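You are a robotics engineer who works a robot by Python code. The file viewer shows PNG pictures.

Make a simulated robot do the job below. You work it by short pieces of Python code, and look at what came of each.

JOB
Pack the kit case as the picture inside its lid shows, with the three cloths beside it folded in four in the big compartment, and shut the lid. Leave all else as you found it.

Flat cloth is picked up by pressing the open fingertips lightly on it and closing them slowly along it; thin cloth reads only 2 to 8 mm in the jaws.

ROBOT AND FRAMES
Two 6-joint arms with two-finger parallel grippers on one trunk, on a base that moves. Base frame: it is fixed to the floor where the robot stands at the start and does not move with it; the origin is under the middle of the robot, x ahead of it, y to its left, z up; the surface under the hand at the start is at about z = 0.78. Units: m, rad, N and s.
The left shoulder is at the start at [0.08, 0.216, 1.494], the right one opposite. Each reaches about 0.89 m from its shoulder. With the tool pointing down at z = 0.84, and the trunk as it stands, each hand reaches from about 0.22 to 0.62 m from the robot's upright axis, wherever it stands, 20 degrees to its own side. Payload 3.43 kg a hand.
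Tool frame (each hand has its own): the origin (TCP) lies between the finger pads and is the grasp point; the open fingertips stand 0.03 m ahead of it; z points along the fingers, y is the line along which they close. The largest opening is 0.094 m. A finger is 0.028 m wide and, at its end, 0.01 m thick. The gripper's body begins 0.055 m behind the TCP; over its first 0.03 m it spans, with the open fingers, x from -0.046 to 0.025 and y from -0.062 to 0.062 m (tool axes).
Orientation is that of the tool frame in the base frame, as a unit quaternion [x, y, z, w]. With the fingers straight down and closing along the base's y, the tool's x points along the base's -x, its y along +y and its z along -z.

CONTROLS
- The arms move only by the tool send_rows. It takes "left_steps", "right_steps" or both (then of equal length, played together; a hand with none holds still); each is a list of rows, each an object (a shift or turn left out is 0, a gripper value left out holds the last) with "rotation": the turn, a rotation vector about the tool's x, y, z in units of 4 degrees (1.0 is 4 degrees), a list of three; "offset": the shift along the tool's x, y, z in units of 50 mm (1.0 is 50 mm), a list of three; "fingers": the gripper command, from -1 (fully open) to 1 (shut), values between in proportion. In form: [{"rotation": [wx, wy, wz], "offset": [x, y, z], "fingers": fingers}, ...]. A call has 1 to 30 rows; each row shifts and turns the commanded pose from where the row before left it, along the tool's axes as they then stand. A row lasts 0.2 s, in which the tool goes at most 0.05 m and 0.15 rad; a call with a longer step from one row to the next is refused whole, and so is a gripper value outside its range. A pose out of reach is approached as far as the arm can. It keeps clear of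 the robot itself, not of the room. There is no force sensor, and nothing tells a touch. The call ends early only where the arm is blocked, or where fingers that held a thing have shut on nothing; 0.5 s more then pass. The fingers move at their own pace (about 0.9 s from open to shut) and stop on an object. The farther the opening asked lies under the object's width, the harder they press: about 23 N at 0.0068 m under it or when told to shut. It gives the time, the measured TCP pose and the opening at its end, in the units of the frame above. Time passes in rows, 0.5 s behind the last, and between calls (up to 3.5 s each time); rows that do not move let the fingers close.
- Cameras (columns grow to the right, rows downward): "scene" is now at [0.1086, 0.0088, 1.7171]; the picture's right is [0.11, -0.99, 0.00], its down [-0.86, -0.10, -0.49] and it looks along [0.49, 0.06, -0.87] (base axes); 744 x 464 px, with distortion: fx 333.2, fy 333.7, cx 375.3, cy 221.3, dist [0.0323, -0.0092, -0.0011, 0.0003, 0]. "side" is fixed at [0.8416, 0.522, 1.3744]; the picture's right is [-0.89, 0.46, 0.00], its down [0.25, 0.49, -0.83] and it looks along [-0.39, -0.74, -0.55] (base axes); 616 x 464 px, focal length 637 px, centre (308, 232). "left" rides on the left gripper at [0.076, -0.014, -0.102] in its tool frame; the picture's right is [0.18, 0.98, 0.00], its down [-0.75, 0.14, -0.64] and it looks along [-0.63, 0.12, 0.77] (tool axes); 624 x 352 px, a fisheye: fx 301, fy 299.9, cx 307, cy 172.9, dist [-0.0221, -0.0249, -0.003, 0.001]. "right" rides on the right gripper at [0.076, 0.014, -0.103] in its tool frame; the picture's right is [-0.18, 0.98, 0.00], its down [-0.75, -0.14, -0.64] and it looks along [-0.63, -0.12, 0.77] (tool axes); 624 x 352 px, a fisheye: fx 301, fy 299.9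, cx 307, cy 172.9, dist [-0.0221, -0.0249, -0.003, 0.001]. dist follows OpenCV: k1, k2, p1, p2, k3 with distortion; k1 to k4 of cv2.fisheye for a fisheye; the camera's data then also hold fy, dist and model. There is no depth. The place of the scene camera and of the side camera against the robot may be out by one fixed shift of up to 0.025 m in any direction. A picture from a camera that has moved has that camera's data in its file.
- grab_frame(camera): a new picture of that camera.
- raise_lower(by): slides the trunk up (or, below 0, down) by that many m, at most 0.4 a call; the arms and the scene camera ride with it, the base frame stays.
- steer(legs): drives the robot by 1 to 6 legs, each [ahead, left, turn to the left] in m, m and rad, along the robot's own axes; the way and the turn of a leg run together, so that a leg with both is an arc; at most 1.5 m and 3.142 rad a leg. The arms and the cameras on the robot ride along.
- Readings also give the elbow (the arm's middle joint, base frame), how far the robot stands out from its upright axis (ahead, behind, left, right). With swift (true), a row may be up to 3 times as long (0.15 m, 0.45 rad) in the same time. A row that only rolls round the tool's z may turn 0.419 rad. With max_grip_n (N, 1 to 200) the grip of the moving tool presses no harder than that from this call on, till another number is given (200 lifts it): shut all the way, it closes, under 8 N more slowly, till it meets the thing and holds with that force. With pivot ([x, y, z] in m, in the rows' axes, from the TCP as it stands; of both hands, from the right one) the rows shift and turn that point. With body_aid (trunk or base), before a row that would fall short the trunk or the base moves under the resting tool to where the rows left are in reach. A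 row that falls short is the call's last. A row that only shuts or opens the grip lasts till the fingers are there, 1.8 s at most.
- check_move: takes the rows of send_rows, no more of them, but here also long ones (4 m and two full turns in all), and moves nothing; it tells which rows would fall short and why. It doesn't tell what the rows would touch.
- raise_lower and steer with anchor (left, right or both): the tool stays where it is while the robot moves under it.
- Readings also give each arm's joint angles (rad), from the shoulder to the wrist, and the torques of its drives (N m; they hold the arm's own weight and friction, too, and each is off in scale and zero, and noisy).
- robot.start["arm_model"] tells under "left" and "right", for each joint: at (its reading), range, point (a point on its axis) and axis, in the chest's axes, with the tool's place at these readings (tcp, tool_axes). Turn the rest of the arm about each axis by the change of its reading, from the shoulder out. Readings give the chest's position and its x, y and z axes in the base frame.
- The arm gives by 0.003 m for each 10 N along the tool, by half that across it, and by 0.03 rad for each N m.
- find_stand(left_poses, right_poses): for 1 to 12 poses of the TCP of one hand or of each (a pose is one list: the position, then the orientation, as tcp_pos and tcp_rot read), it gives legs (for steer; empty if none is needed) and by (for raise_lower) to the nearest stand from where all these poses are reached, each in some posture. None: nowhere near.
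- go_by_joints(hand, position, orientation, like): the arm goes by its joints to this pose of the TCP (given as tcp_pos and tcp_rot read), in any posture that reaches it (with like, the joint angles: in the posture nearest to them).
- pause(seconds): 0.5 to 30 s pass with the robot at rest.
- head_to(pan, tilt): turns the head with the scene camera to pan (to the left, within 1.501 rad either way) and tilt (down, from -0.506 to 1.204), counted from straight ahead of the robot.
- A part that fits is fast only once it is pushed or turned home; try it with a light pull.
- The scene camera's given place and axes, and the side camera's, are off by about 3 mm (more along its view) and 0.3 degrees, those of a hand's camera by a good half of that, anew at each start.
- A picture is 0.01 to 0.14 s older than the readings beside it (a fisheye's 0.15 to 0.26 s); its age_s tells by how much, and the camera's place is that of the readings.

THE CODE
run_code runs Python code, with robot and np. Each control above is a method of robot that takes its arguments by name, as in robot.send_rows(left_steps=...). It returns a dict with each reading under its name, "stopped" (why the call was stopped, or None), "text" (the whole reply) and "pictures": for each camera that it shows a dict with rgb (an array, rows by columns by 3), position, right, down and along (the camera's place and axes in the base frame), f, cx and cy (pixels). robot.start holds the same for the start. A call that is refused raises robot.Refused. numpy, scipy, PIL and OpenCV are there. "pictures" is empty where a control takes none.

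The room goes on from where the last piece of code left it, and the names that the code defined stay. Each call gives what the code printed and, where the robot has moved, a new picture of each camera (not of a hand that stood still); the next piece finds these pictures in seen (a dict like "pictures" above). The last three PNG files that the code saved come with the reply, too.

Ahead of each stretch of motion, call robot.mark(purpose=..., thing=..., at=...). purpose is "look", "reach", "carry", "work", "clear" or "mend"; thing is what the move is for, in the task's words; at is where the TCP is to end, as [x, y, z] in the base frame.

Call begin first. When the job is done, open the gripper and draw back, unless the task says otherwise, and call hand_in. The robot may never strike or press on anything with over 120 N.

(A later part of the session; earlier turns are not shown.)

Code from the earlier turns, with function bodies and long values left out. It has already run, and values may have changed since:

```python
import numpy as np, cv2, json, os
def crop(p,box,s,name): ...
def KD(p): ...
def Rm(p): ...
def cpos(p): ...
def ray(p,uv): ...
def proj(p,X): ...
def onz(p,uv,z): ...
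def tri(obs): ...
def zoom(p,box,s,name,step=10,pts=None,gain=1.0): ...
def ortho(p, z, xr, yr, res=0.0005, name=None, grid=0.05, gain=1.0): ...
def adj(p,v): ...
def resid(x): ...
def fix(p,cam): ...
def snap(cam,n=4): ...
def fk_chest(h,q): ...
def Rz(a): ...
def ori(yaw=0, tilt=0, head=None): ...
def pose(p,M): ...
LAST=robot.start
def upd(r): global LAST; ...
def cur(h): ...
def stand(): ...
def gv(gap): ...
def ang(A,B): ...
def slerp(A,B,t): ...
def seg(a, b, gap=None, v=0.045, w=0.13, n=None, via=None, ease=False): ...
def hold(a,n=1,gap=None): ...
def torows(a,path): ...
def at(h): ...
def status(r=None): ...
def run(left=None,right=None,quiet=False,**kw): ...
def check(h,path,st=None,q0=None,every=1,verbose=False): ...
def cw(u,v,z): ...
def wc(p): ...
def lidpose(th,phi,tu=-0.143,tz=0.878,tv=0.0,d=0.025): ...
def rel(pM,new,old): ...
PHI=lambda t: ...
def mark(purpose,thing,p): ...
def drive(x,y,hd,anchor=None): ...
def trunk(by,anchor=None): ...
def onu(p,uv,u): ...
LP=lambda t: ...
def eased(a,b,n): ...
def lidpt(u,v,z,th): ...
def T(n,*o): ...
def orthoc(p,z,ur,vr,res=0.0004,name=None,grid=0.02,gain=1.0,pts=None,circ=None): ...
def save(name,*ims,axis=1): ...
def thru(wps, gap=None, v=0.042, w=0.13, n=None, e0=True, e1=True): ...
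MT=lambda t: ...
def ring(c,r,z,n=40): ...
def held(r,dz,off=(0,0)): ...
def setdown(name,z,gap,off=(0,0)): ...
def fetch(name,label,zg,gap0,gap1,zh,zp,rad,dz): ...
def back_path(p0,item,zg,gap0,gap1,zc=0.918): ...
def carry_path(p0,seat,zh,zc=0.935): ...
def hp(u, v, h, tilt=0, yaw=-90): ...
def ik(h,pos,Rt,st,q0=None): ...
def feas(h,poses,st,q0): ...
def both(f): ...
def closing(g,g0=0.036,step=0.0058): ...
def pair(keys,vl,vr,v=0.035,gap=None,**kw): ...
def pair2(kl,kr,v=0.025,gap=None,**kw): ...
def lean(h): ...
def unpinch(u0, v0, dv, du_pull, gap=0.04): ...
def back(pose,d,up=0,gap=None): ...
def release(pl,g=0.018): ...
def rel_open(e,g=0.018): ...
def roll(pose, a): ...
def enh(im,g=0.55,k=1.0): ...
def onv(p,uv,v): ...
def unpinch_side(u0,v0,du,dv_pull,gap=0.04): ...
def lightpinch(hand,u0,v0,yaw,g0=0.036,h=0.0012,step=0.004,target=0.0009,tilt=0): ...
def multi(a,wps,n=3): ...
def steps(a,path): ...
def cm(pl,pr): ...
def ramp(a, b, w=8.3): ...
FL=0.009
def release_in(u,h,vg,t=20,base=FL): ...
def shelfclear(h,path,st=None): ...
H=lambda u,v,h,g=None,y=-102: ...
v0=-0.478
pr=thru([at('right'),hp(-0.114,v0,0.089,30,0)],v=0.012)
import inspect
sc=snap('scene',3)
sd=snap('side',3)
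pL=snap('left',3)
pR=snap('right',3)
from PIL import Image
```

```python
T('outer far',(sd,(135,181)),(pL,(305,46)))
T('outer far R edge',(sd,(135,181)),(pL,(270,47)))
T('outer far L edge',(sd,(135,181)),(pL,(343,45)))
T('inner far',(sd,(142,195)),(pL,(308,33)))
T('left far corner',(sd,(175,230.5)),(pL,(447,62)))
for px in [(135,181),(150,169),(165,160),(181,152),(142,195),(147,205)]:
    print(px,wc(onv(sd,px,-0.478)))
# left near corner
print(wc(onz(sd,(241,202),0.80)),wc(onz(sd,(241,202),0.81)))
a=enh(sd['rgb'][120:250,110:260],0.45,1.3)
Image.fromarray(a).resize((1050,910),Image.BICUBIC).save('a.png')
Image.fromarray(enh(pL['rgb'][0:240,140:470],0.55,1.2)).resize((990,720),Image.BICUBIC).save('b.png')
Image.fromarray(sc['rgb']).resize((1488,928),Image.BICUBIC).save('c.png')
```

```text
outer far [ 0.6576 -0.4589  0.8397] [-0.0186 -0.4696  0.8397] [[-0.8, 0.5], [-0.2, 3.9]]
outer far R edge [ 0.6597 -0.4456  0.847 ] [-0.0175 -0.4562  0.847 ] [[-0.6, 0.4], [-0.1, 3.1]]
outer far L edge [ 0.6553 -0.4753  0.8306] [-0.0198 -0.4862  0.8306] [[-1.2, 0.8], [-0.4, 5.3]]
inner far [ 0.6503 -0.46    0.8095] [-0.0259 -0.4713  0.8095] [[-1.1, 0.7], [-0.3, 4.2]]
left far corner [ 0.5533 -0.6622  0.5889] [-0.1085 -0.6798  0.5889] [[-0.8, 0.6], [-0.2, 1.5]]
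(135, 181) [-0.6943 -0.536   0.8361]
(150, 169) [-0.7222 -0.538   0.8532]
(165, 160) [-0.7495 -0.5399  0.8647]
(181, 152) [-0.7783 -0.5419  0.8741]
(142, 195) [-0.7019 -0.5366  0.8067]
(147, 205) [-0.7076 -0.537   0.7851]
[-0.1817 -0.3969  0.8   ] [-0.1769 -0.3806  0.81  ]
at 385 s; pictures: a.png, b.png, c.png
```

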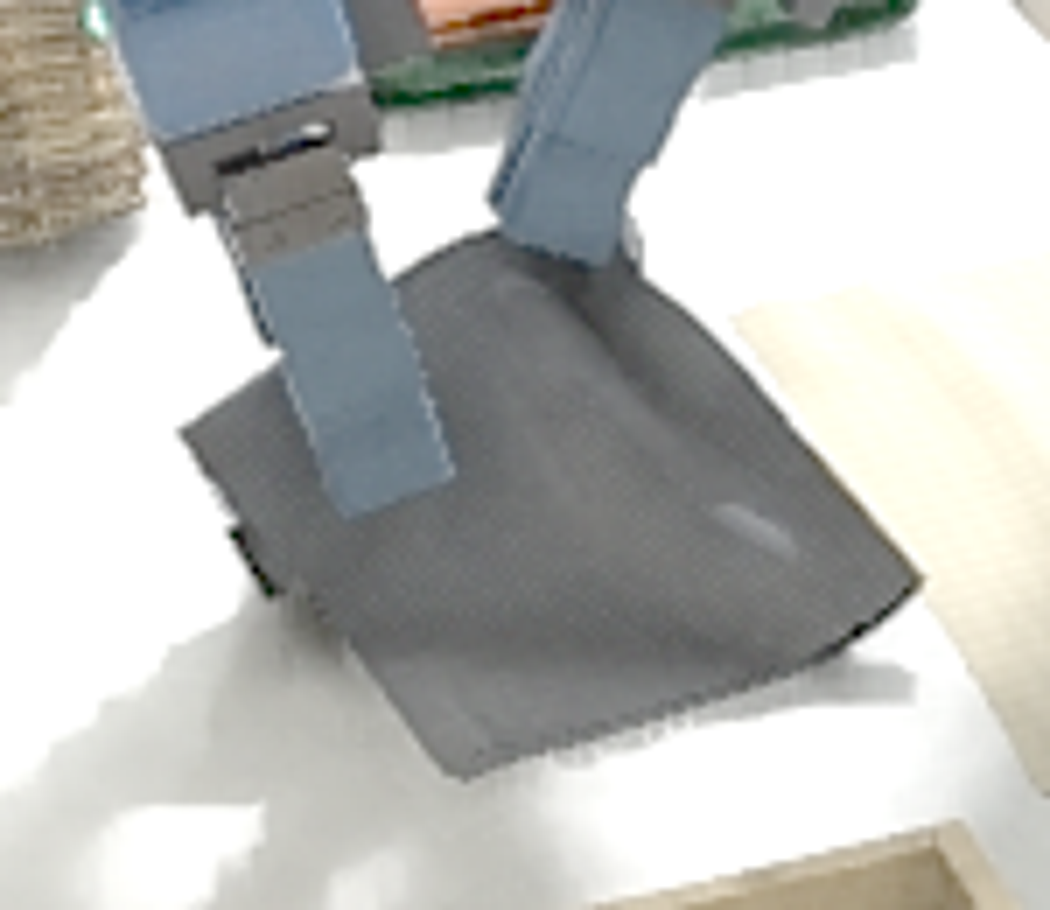

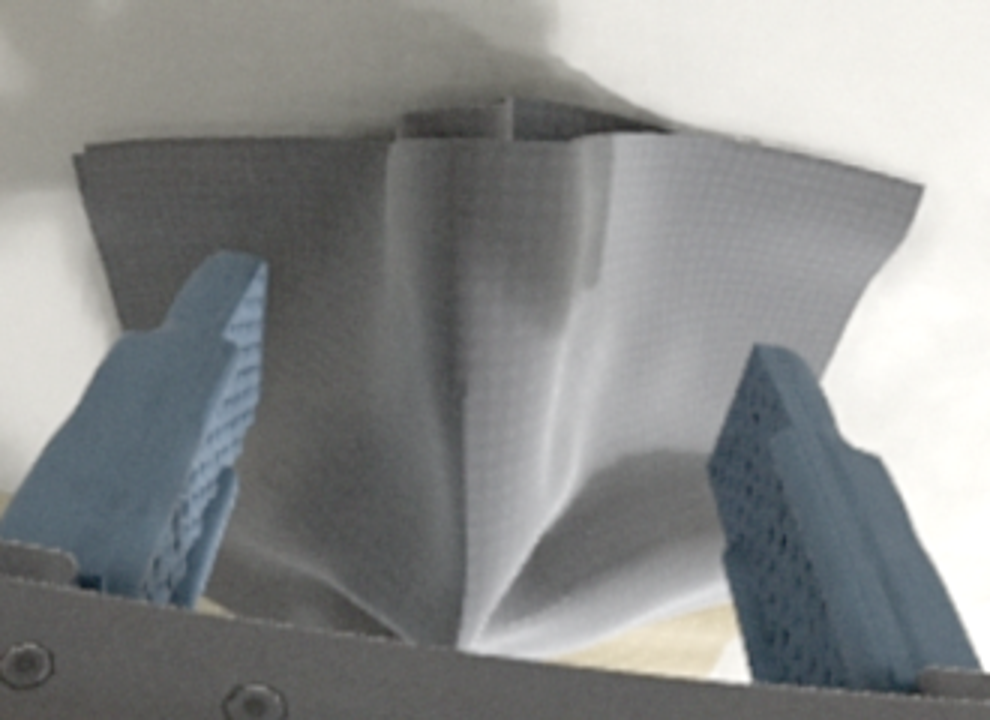

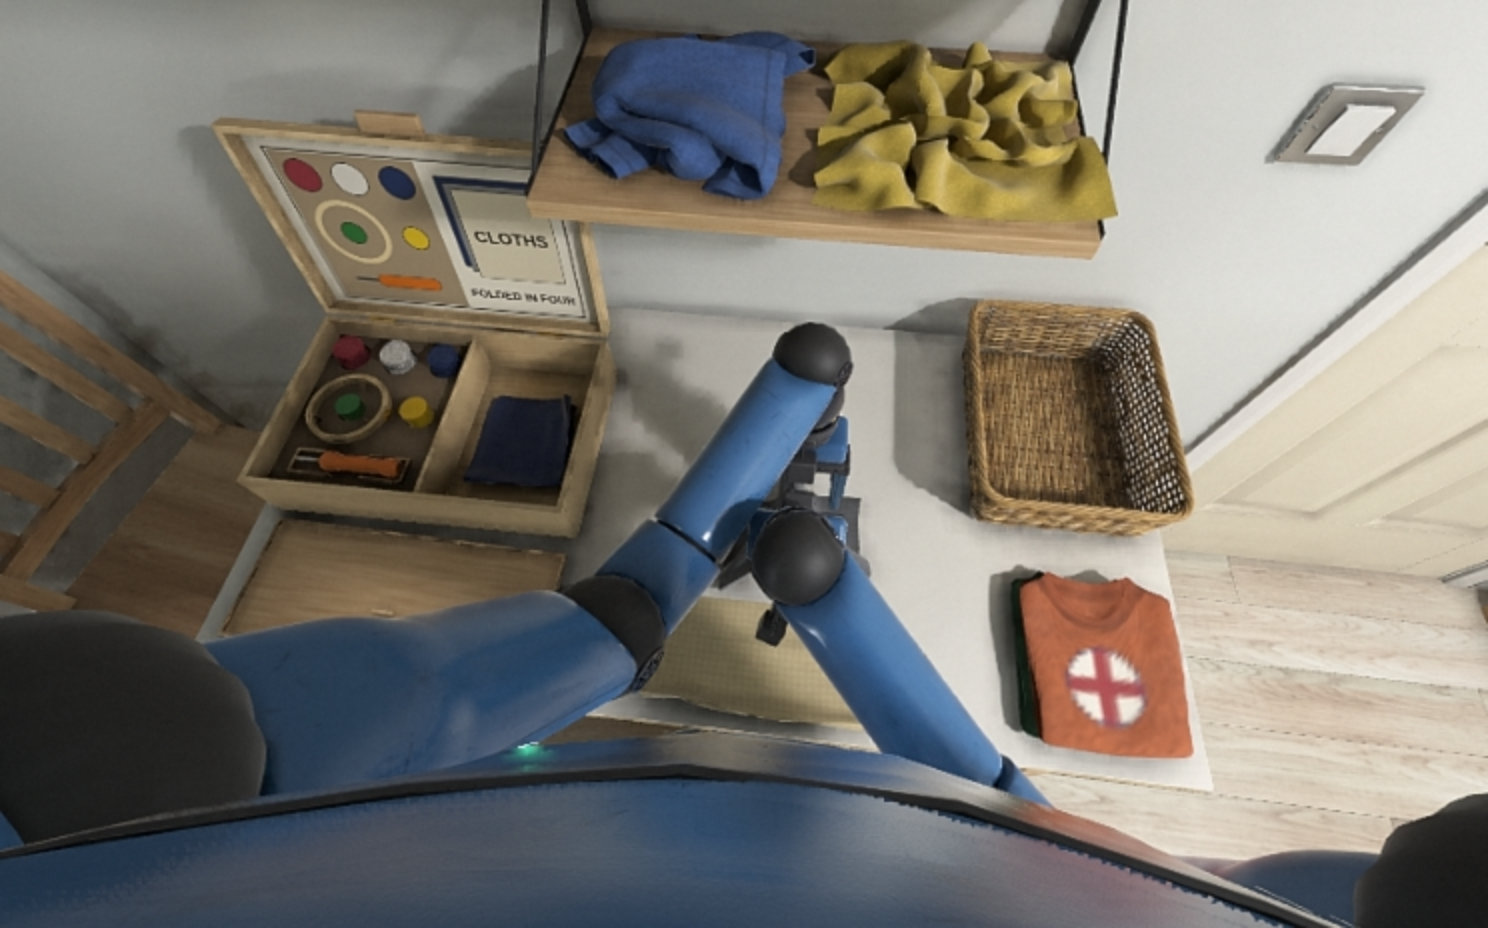

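```python
T('left far corner',(sd,(175,230.5)),(pL,(165,51)))
for px in [(165,51),(168,48),(447,62)]:
    print(px,wc(onz(pL,px,0.783)))
for px in [(135,181),(150,169),(165,160),(181,152),(142,195),(147,205)]:
    print(px,np.round(onv(sd,px,-0.474),4))
for px in [(305,46),(300,100),(294,140),(294,180),(293,215)]:
    print(px,[np.round(wc(onz(pL,px,z)),3) for z in (0.84,0.855,0.87)])
for t in (-10,-15,-18,-22):
    p=thru([at('left'),hp(-0.072,-0.4765,0.036,t,-179)],gap=0.04,v=0.01)
    check('left',p); print(t,shelfclear('left',p))
```

```text
left far corner [ 0.6234 -0.3672  0.7826] [-0.0592 -0.3805  0.7826] [[-0.6, 0.4], [-0.0, 1.6]]
(165, 51) [-0.0577 -0.3808  0.783 ]
(168, 48) [-0.0553 -0.3833  0.783 ]
(447, 62) [-0.0301 -0.5636  0.783 ]
(135, 181) [-0.0205 -0.474   0.8382]
(150, 169) [-0.0485 -0.474   0.8552]
(165, 160) [-0.0756 -0.474   0.8667]
(181, 152) [-0.1045 -0.474   0.876 ]
(142, 195) [-0.0282 -0.474   0.8089]
(147, 205) [-0.0338 -0.474   0.7874]
(305, 46) [array([-0.017, -0.469,  0.84 ]), array([-0.01 , -0.469,  0.855]), array([-0.003, -0.468,  0.87 ])]
(300, 100) [array([-0.044, -0.472,  0.84 ]), array([-0.033, -0.471,  0.855]), array([-0.022, -0.47 ,  0.87 ])]
(294, 140) [array([-0.069, -0.473,  0.84 ]), array([-0.055, -0.472,  0.855]), array([-0.041, -0.471,  0.87 ])]
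(294, 180) [array([-0.102, -0.478,  0.84 ]), array([-0.083, -0.476,  0.855]), array([-0.064, -0.474,  0.87 ])]
(293, 215) [array([-0.14 , -0.483,  0.84 ]), array([-0.116, -0.48 ,  0.855]), array([-0.092, -0.478,  0.87 ])]
left rows 4 worst 0.0000 qmin [-0.49  0.31  0.    1.39  0.09 -1.88 -2.63] qmax [-0.49  0.33  0.    1.39  0.09 -1.85 -2.61] elbow zmin 1.04 max dq 0.01
-10 (np.float64(0.077), 0)
left rows 4 worst 0.0000 qmin [-0.48  0.34  0.    1.29  0.1  -1.89 -2.63] qmax [-0.47  0.36  0.    1.37  0.12 -1.88 -2.62] elbow zmin 1.05 max dq 0.03
-15 (np.float64(0.076), 0)
left rows 4 worst 0.0000 qmin [-0.48  0.35  0.    1.23  0.1  -1.91 -2.63] qmax [-0.46  0.39  0.    1.36  0.15 -1.89 -2.63] elbow zmin 1.05 max dq 0.05
-18 (np.float64(0.076), 0)
left rows 4 worst 0.0000 qmin [-0.48  0.36  0.    1.14  0.11 -1.93 -2.64] qmax [-0.45  0.44  0.    1.34  0.17 -1.9  -2.63] elbow zmin 1.05 max dq 0.08
-22 (np.float64(0.076), 0)
at 385 s; pictures: none, as the robot has not moved
```

```python
g=hp(-0.070,-0.4755,0.036,-18,-178)
p=thru([at('left'),g],n=6)
gs=[0.074,0.066,0.058,0.050,0.043,0.036]
p=[(a,b,x) for (a,b,_),x in zip(p,gs)]+[(g[0],g[1],0.029),(g[0],g[1],0.022)]
print(steps(at('left'),p))
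mark('reach','grey cloth, all four plies at the second fold',g[0])
run(left=p)
sc=snap('scene',3); sd=snap('side',3); pL=snap('left',3); pR=snap('right',3)
Image.fromarray(enh(sd['rgb'][120:250,110:260],0.5,1.1)).resize((1050,910),Image.BICUBIC).save('a.png')
Image.fromarray(enh(pL['rgb'][0:240,110:500],0.6,1.1)).resize((1170,720),Image.BICUBIC).save('b.png')
Image.fromarray(enh(pR['rgb'][0:240,110:500],0.6,1.1)).resize((1170,720),Image.BICUBIC).save('c.png')
```

```text
(np.float64(0.0037), np.float64(0.03))
left p=[ 0.6156 -0.461   0.8445] gap=0.0218 q=[-0.454, 0.4, 0.0, 1.225, 0.148, -1.904, -2.62] tq=[0.52, 17.07, 0.6, 9.5, 0.33, -0.1, -0.06] err=[ 0.0004  0.0008 -0.    ] 0.002
right p=[ 0.5471 -0.4604  0.8961] gap=0.0022 q=[-0.78, -0.15, 0.0, 2.023, -0.354, -1.491, 0.735] tq=[0.62, 6.5, 0.59, 4.95, -0.44, 0.45, -0.15] err=[ 0.0001 -0.0009  0.0011] 0.006
stand [0.1568, -0.4258, -0.073, 1.3789] t 387.8 stopped None
at 388 s; pictures: scene, left, side, a.png, b.png, c.png
```

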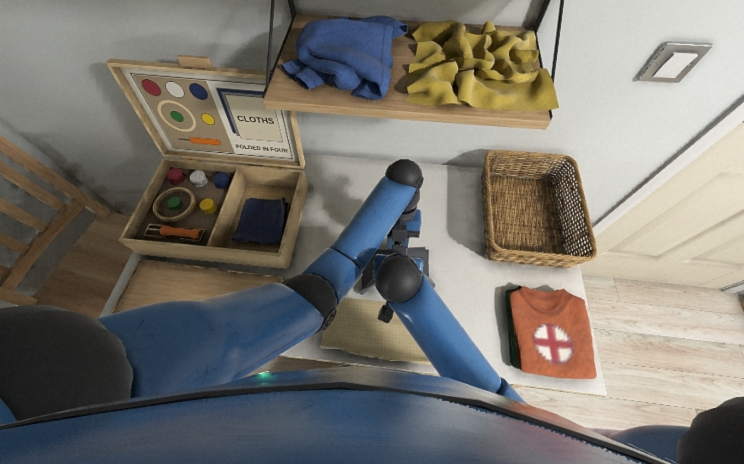

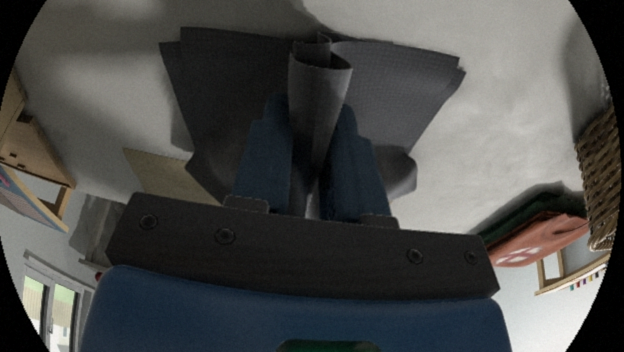

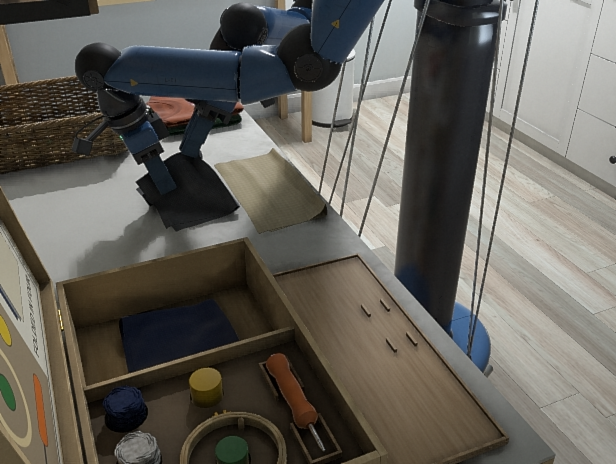

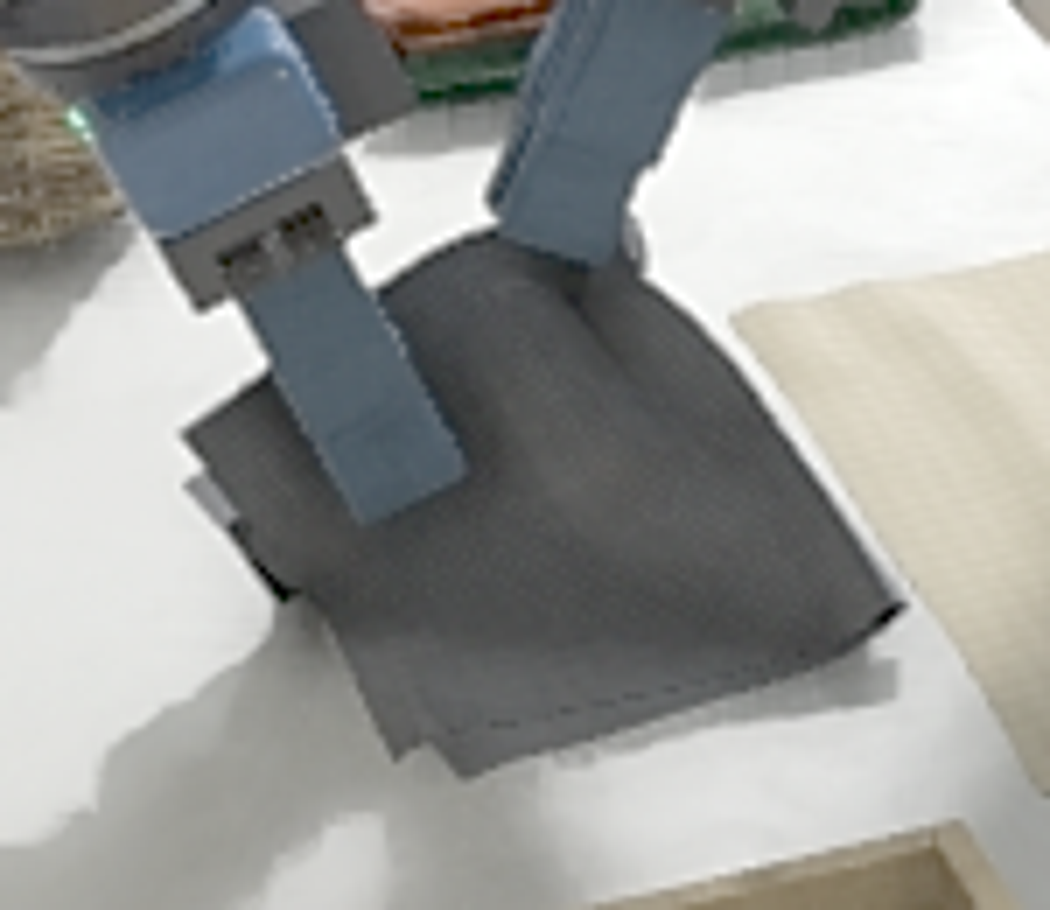

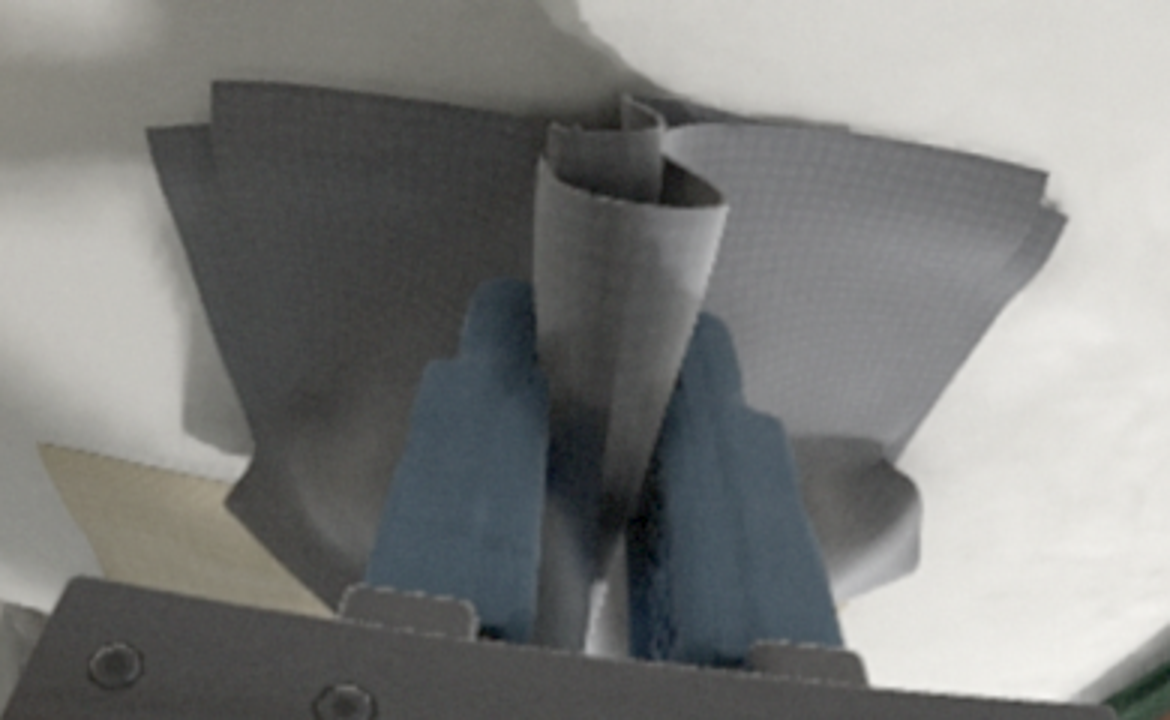

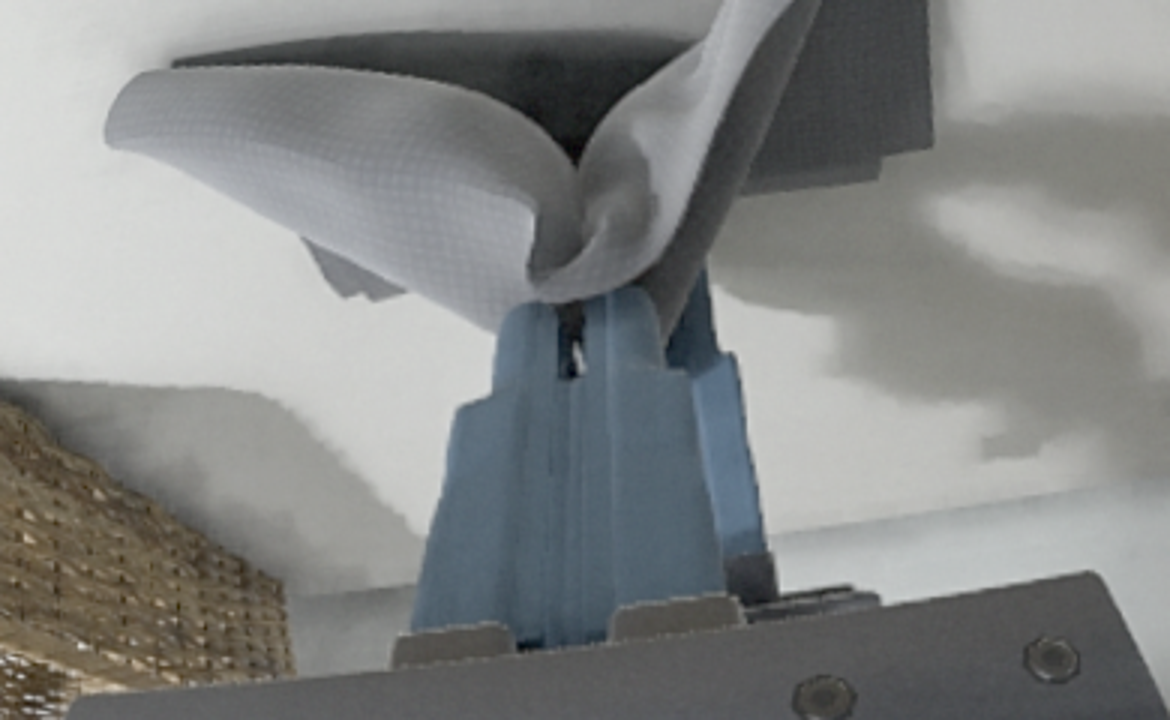

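```python
g=at('left')
run(left=[(g[0],g[1],0.016),(g[0],g[1],0.012),(g[0],g[1],0.0)])
gapL=LAST['left_opening'] if 'left_opening' in LAST else None
print([k for k in LAST.keys()])
e=at('right')
pr=[(e[0],e[1],0.02),(e[0],e[1],0.03)]+thru([e,back(e,0.04)[:2],hp(-0.17,-0.555,0.125,30,-25),hp(-0.15,-0.65,0.10,24,-80)],gap=0.03,v=0.035)
pl=hold(g,5,0.0)+thru([g,hp(-0.078,-0.4755,0.072,0,-180)],gap=0.0,n=len(pr)-5)
print(len(pl),len(pr),steps(at('left'),pl),steps(e,pr))
check('left',pl);check('right',pr);print(shelfclear('left',pl),shelfclear('right',pr)); cm(pl,pr)
sd=snap('side',3); pL=snap('left',3)
Image.fromarray(enh(sd['rgb'][120:250,110:260],0.5,1.1)).resize((1050,910),Image.BICUBIC).save('a.png')
Image.fromarray(enh(pL['rgb'][0:240,110:500],0.6,1.1)).resize((1170,720),Image.BICUBIC).save('b.png')
```

```text
left p=[ 0.6151 -0.4611  0.844 ] gap=0.0070 q=[-0.454, 0.4, 0.0, 1.223, 0.148, -1.902, -2.62] tq=[0.84, 16.91, 0.54, 9.93, 0.31, -0.12, -0.05] err=[-0.0001  0.0007 -0.0005] 0.003
right p=[ 0.5472 -0.4604  0.8961] gap=0.0022 q=[-0.78, -0.15, 0.0, 2.023, -0.354, -1.491, 0.735] tq=[0.56, 6.47, 0.73, 4.95, -0.42, 0.47, -0.16] err=[ 0.0002 -0.0009  0.0011] 0.006
stand [0.1568, -0.4258, -0.073, 1.3789] t 394.0 stopped None
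['stopped', 'text', 'time_s', 'left_tcp_pos', 'left_tcp_rot', 'left_finger_gap', 'left_joint angles', 'left_joint torques', 'left_elbow', 'right_tcp_pos', 'right_tcp_rot', 'right_finger_gap', 'right_joint angles', 'right_joint torques', 'right_elbow', "left joints allow a turn about the tool's z of", 'trunk travel left (down, up)', 'robot x, y, heading', 'stands out', 'chest position', 'chest axes', 'head pan, tilt', 'pictures']
16 16 (np.float64(0.0056), np.float64(0.043)) (np.float64(0.0277), np.float64(0.123))
left rows 16 worst 0.0000 qmin [-0.54  0.2   0.    1.22  0.   -1.91 -2.62] qmax [-0.46  0.4   0.    1.66  0.15 -1.86 -2.6 ] elbow zmin 1.03 max dq 0.06
right rows 16 worst 0.0000 qmin [-0.85 -0.46  0.    2.02 -0.38 -1.61  0.74] qmax [-0.19 -0.15  0.    2.36 -0.08 -1.45  1.58] elbow zmin 1.02 max dq 0.11
(np.float64(0.076), 10) (np.float64(0.207), 12)
right hand would fall short: row 3 (row 3: the arm would meet the other arm; short by 0.016 m and 0.0 rad; another posture of the arm reaches the last pose; with body_aid the robot looks for a place from which the rows are in reach)
at 394 s; pictures: scene, left, side, a.png, b.png
```

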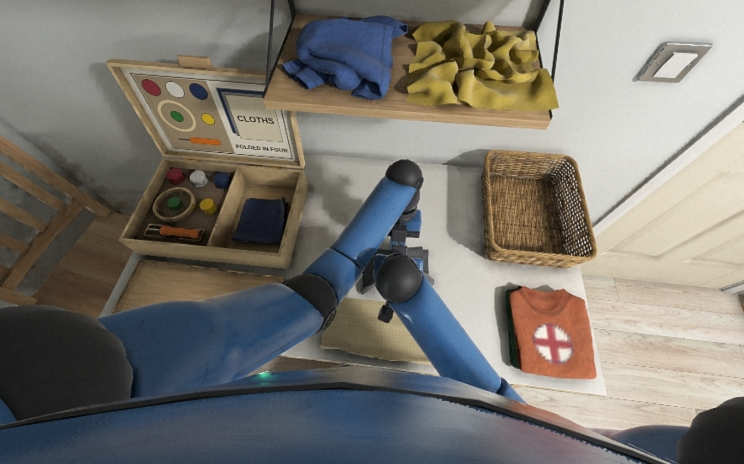

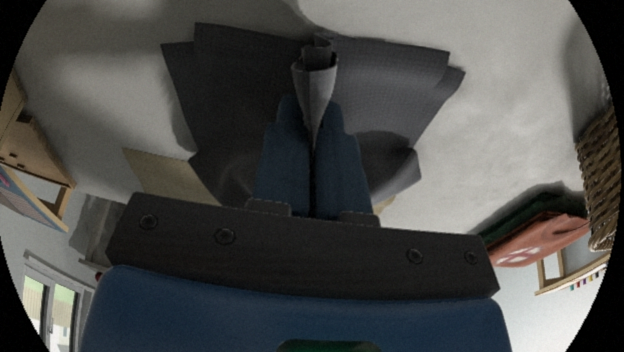

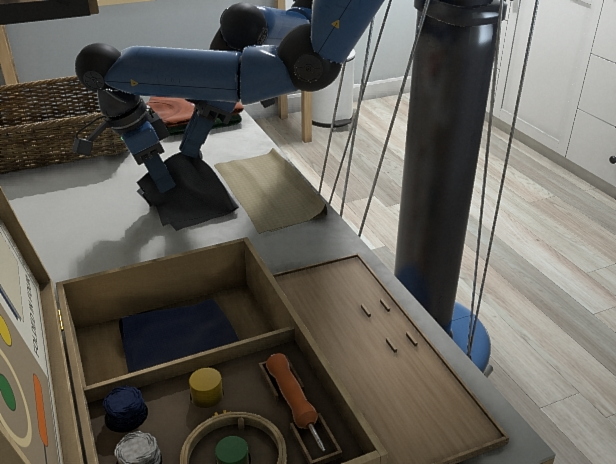

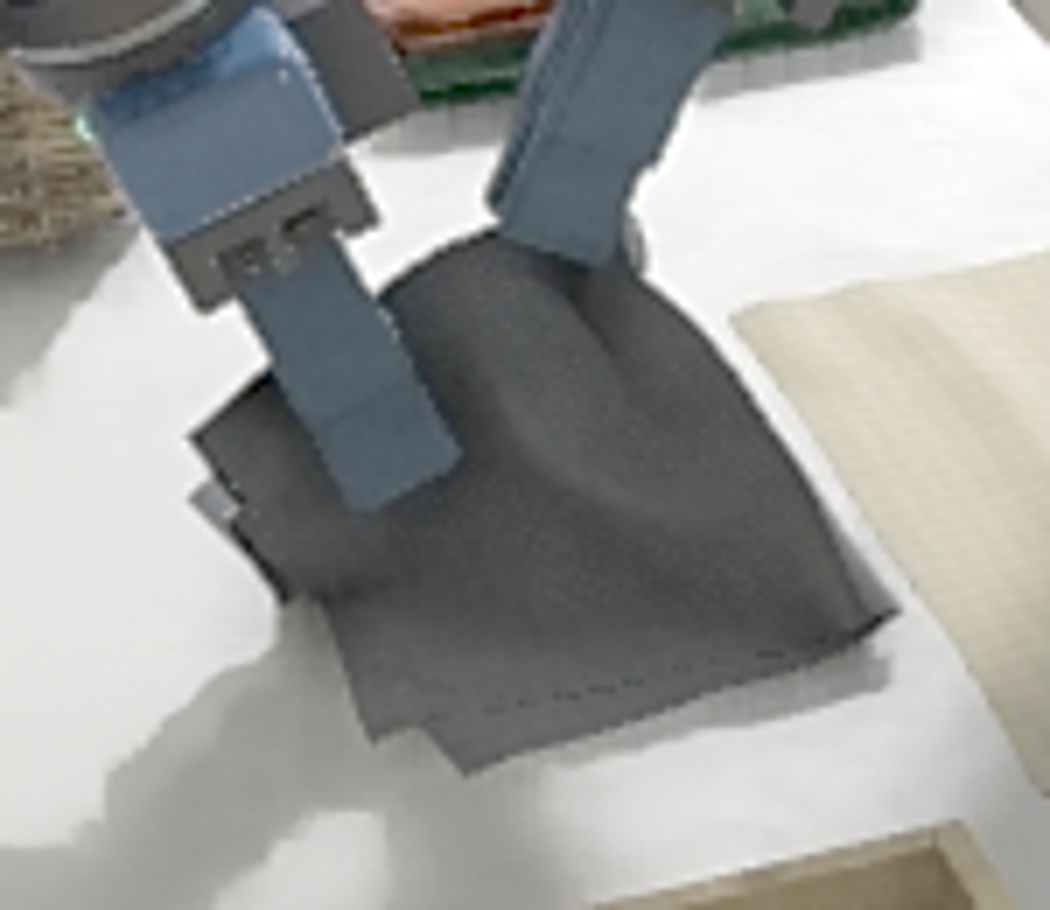

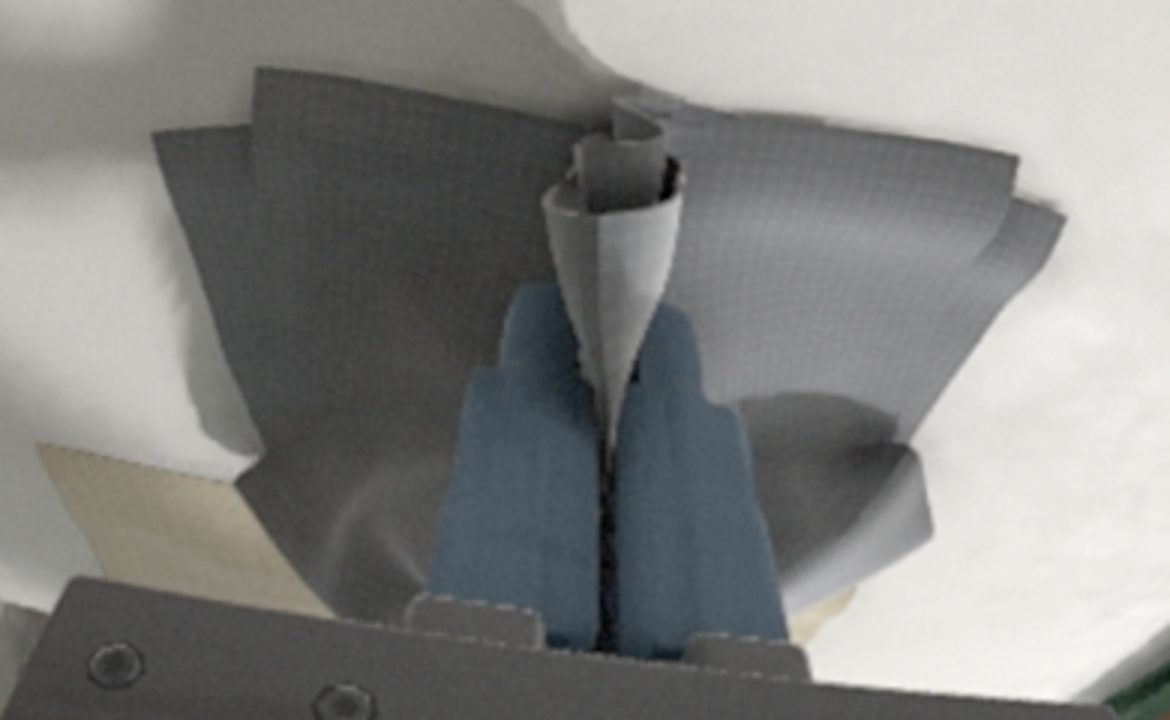

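```python
g=at('left'); e=at('right')
for w1,w2 in [((-0.130,-0.487,0.098,30,-4),(-0.165,-0.56,0.108,30,-28)),((-0.128,-0.492,0.097,28,-6),(-0.16,-0.565,0.108,28,-30)),((-0.135,-0.485,0.092,30,-4),(-0.165,-0.56,0.10,30,-28)),((-0.125,-0.495,0.097,26,-6),(-0.15,-0.57,0.108,26,-30))]:
    pr=[(e[0],e[1],0.02),(e[0],e[1],0.03)]+thru([e,hp(*w1),hp(*w2),hp(-0.15,-0.65,0.10,24,-80)],gap=0.03,v=0.035)
    pl=hold(g,5,0.0)+thru([g,hp(-0.078,-0.4755,0.072,0,-180)],gap=0.0,n=len(pr)-5)
    print(w1,len(pr)); cm(pl,pr)
```

```text
(-0.13, -0.487, 0.098, 30, -4) 15
every row is in reach
(-0.128, -0.492, 0.097, 28, -6) 15
every row is in reach
(-0.135, -0.485, 0.092, 30, -4) 15
every row is in reach
(-0.125, -0.495, 0.097, 26, -6) 15
every row is in reach
at 394 s; pictures: scene, side
```

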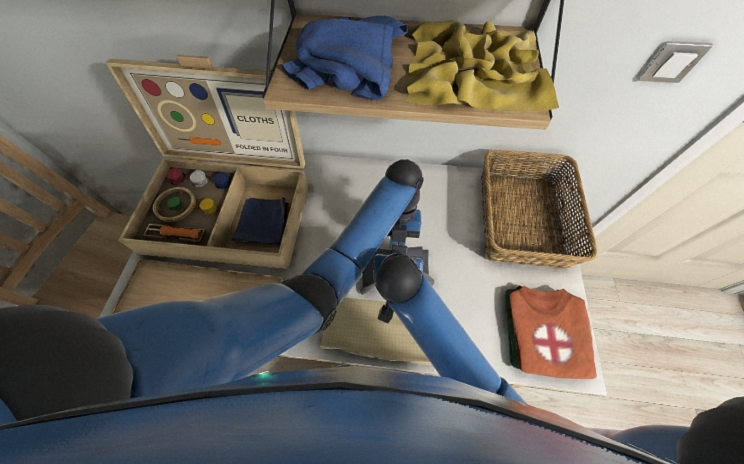

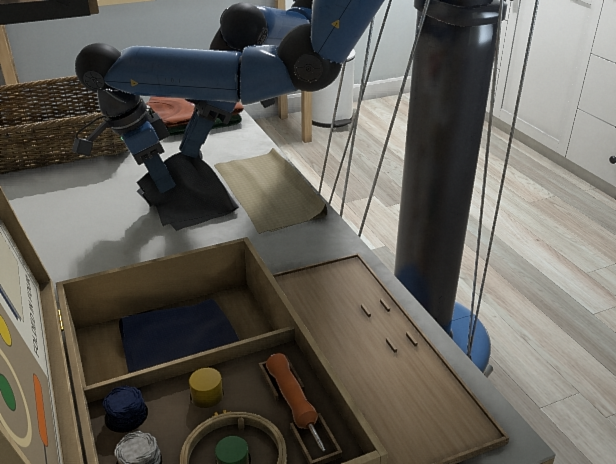

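```python
g=at('left'); e=at('right')
pr=[(e[0],e[1],0.02),(e[0],e[1],0.03)]+thru([e,hp(-0.130,-0.487,0.098,30,-4),hp(-0.165,-0.56,0.108,30,-28),hp(-0.15,-0.65,0.10,24,-80)],gap=0.03,v=0.035)
pl=hold(g,5,0.0)+thru([g,hp(-0.078,-0.4755,0.085,0,-180)],gap=0.0,n=len(pr)-5)
mark('work','grey cloth, second fold',pl[-1][0])
run(left=pl,right=pr)
sc=snap('scene',3); sd=snap('side',3); pL=snap('left',3); pR=snap('right',3)
Image.fromarray(enh(sd['rgb'][110:250,110:260],0.5,1.1)).resize((1050,980),Image.BICUBIC).save('a.png')
Image.fromarray(enh(pL['rgb'][0:240,110:500],0.6,1.1)).resize((1170,720),Image.BICUBIC).save('b.png')
```

```text
left p=[ 0.5982 -0.4601  0.8952] gap=0.0070 q=[-0.539, 0.211, 0.0, 1.689, 0.0, -1.904, -2.604] tq=[1.02, 14.58, 0.7, 9.77, 0.27, 0.17, -0.04] err=[0.0002 0.0005 0.0002] 0.008
right p=[ 0.5029 -0.6298  0.9091] gap=0.0303 q=[-0.182, -0.41, 0.0, 2.302, -0.07, -1.487, 1.569] tq=[0.18, 2.11, 0.82, 4.72, -0.18, 0.39, -0.14] err=[ 0.001  -0.001   0.0017] 0.008
stand [0.1568, -0.4258, -0.073, 1.3789] t 398.1 stopped None
at 398 s; pictures: scene, right, left, side, a.png, b.png
```

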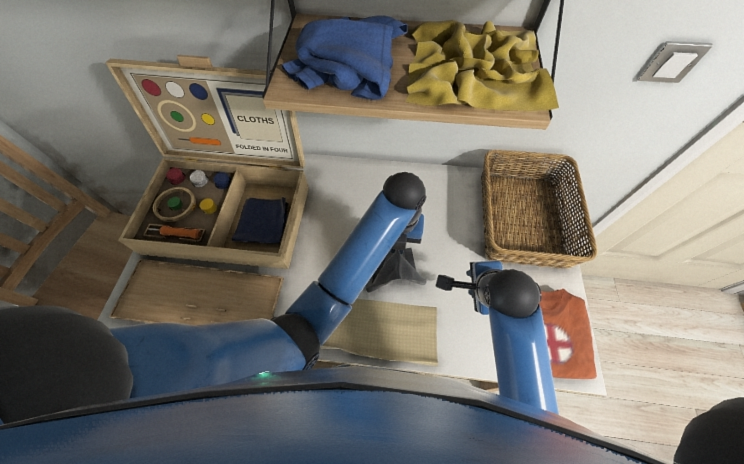

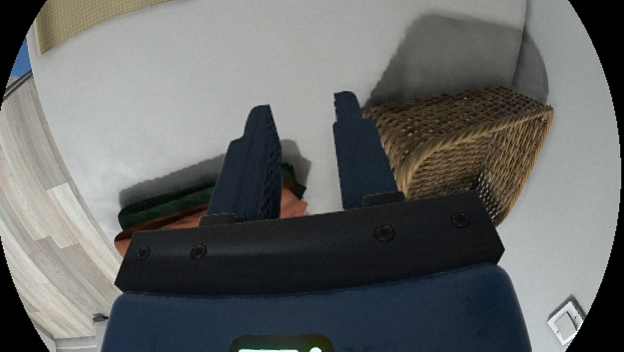

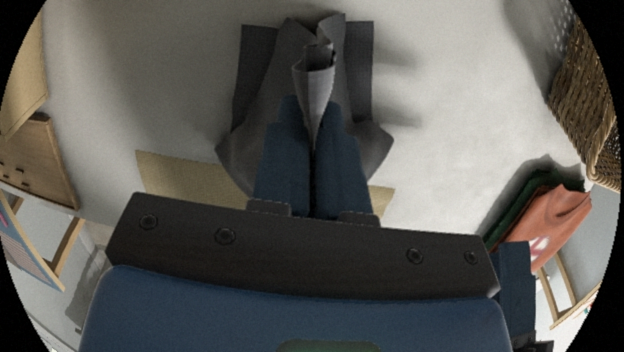

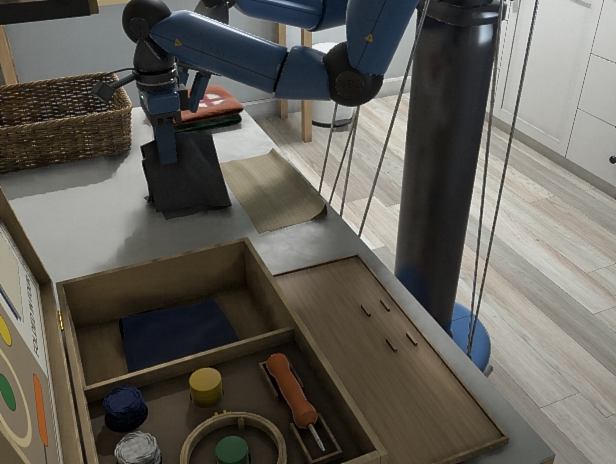

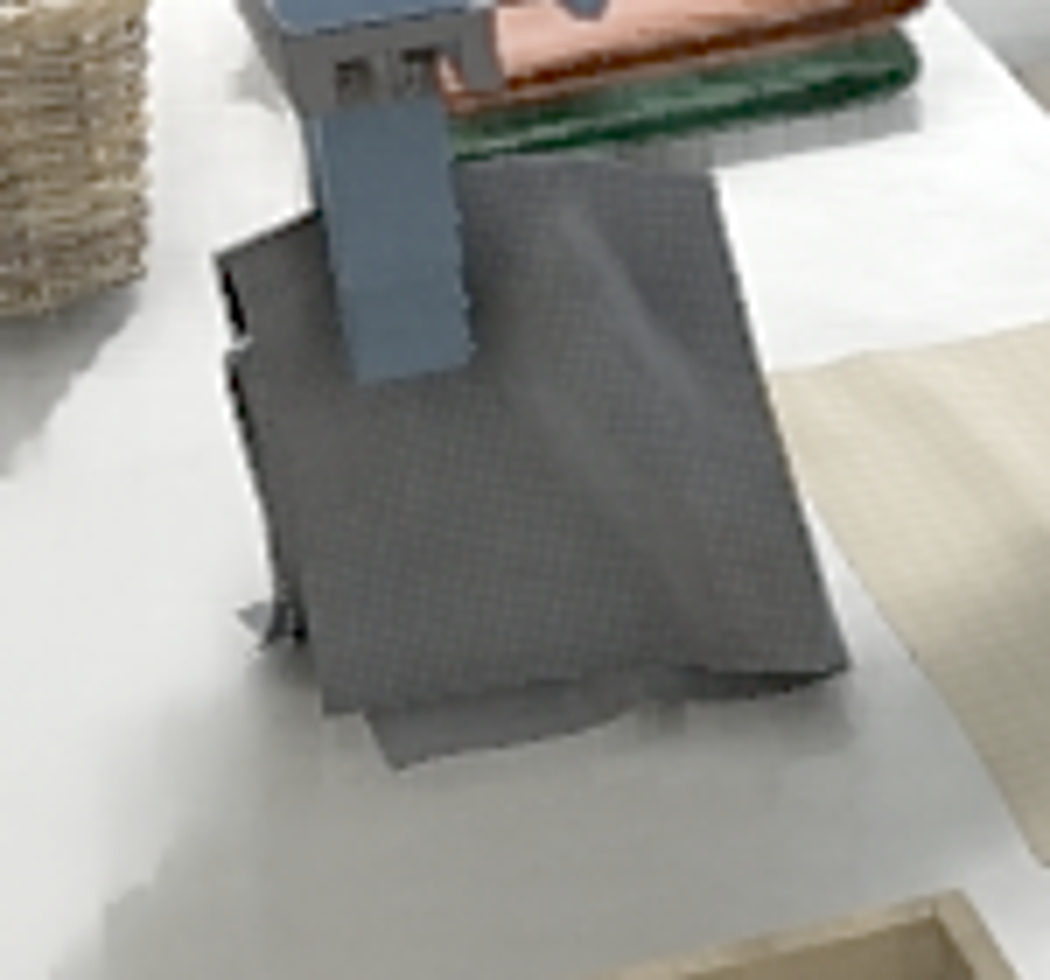

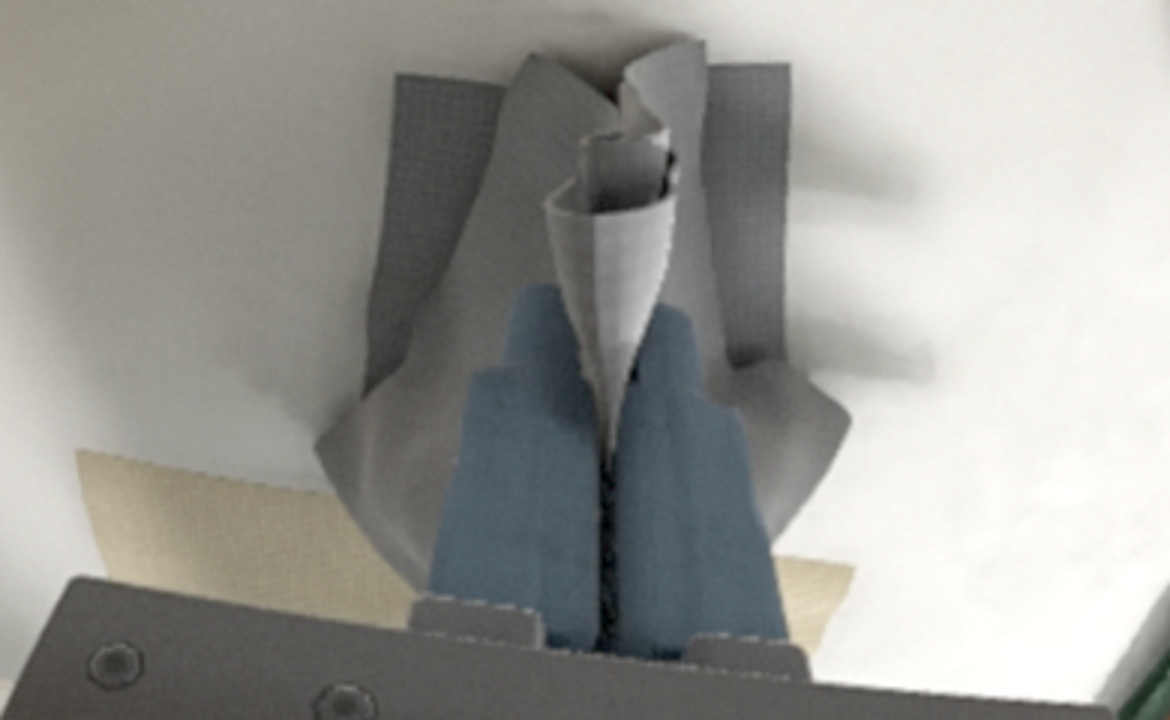

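```python
vg=-0.075
B=FL+0.010
wp=[at('left'),hp(-0.08,-0.470,0.13,7,-179),hp(-0.085,-0.40,0.19,16,-160),hp(-0.07,-0.26,0.21,20,-125),hp(-0.02,-0.115,0.21,21,-96),hp(0.04,vg,0.185,21,-90),hp(0.078,vg,B+0.128,21,-90)]
pc=thru(wp,gap=0.0,v=0.034,w=0.11)
print(steps(at('left'),pc)); q=check('left',pc); print(shelfclear('left',pc))
keys=[(0.084,0.106,22),(0.078,0.092,22),(0.056,0.075,22),(0.026,0.052,22),(-0.002,0.032,21),(-0.018,0.022,20)]
lay=thru([pc[-1][:2]]+[hp(u,vg,B+h,t,-90) for u,h,t in keys],gap=0.0,v=0.018)
check('left',lay,q0=q)
print(robot.check_move(left_steps=torows(at('left'),pc[::2]+[pc[-1]]+lay[::2]+[lay[-1]]))['text'][:400])
```

```text
(np.float64(0.0329), np.float64(0.106))
   [ 0.5881 -0.3922  0.9962] e=0.0011 [-0.48  0.06  0.    2.2  -0.14 -2.01 -2.43] elbow [ 0.3  -0.25  1.02] wrist [ 0.53 -0.39  1.19]
   [ 0.5885 -0.3695  1.0027] e=0.0017 [-0.42  0.03  0.    2.25 -0.13 -2.01 -2.37] elbow [ 0.3  -0.24  1.02] wrist [ 0.53 -0.36  1.2 ]
   [ 0.5906 -0.3465  1.0078] e=0.0017 [-0.35  0.01  0.    2.29 -0.11 -2.01 -2.33] elbow [ 0.29 -0.23  1.02] wrist [ 0.53 -0.34  1.2 ]
   [ 0.5941 -0.3233  1.012 ] e=0.0012 [-0.28  0.    0.    2.32 -0.09 -2.01 -2.29] elbow [ 0.29 -0.23  1.02] wrist [ 0.53 -0.32  1.21]
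left rows 21 worst 0.0017 qmin [-0.57 -0.01  0.    1.61 -0.14 -2.01 -2.59] qmax [ 0.44  0.37  0.    2.35  0.16 -1.64 -1.93] elbow zmin 1.02 max dq 0.14
(np.float64(0.054), 4)
left rows 10 worst 0.0000 qmin [ 0.4   0.09  0.    1.55  0.14 -1.59 -2.05] qmax [ 0.49  0.36  0.    1.67  0.17 -1.44 -1.94] elbow zmin 1.02 max dq 0.05
every row is in reach
at 398 s; pictures: scene, side
```

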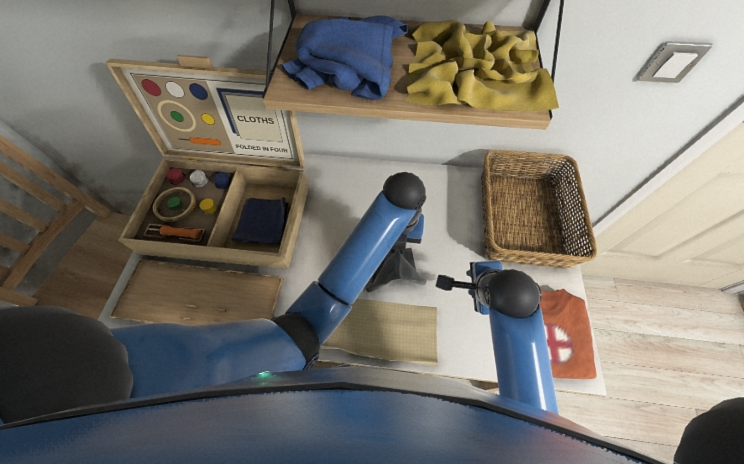

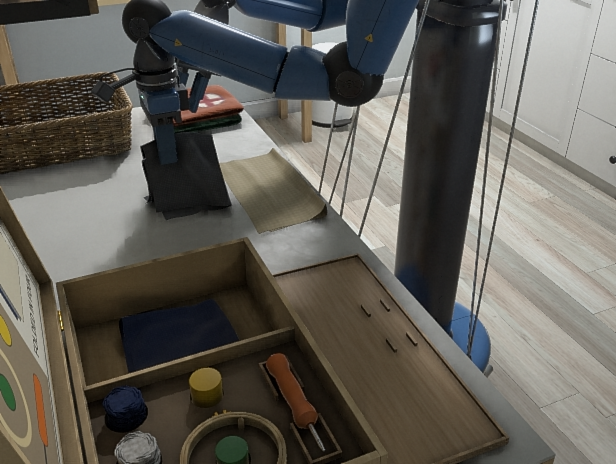

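```python
wp=[at('left'),hp(-0.076,-0.468,0.128,8,-179),hp(-0.074,-0.40,0.182,18,-160),hp(-0.062,-0.265,0.21,22,-125),hp(-0.02,-0.115,0.208,22,-96),hp(0.04,vg,0.183,21,-90),hp(0.078,vg,B+0.128,21,-90)]
pc=thru(wp,gap=0.0,v=0.032,w=0.11)
print(steps(at('left'),pc)); q=check('left',pc); s_=shelfclear('left',pc); print(s_)
assert s_[0]>0.035
mark('carry','grey cloth into the big compartment',pc[-1][0])
run(left=pc)
sc=snap('scene',3); sd=snap('side',3); pL=snap('left',3)
Image.fromarray(enh(sd['rgb'][190:400,40:300],0.55,1.1)).resize((1040,840),Image.BICUBIC).save('a.png')
Image.fromarray(enh(pL['rgb'][0:260,110:500],0.6,1.1)).resize((1170,780),Image.BICUBIC).save('b.png')
Image.fromarray(enh(sc['rgb'][110:290,170:350],0.7,1.0)).resize((900,900),Image.BICUBIC).save('c.png')
```

```text
(np.float64(0.0317), np.float64(0.109))
left rows 21 worst 0.0000 qmin [-0.56 -0.01  0.    1.61 -0.15 -1.96 -2.59] qmax [ 0.44  0.37  0.    2.34  0.16 -1.64 -1.93] elbow zmin 1.02 max dq 0.14
(np.float64(0.053), 6)
left p=[ 0.7715 -0.0706  0.9555] gap=0.0070 q=[0.398, 0.368, 0.0, 1.613, 0.136, -1.641, -1.932] tq=[1.21, 16.03, 1.02, 10.47, 0.37, 0.7, -0.15] err=[0.0006 0.0006 0.0005] 0.003
right p=[ 0.5028 -0.6296  0.9091] gap=0.0303 q=[-0.183, -0.41, 0.0, 2.302, -0.072, -1.487, 1.567] tq=[0.69, 2.41, 0.75, 4.96, -0.08, 0.51, -0.15] err=[ 0.0009 -0.0008  0.0017] 0.006
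stand [0.1568, -0.4258, -0.073, 1.379] t 402.8 stopped None
at 403 s; pictures: scene, left, side, a.png, b.png, c.png
```

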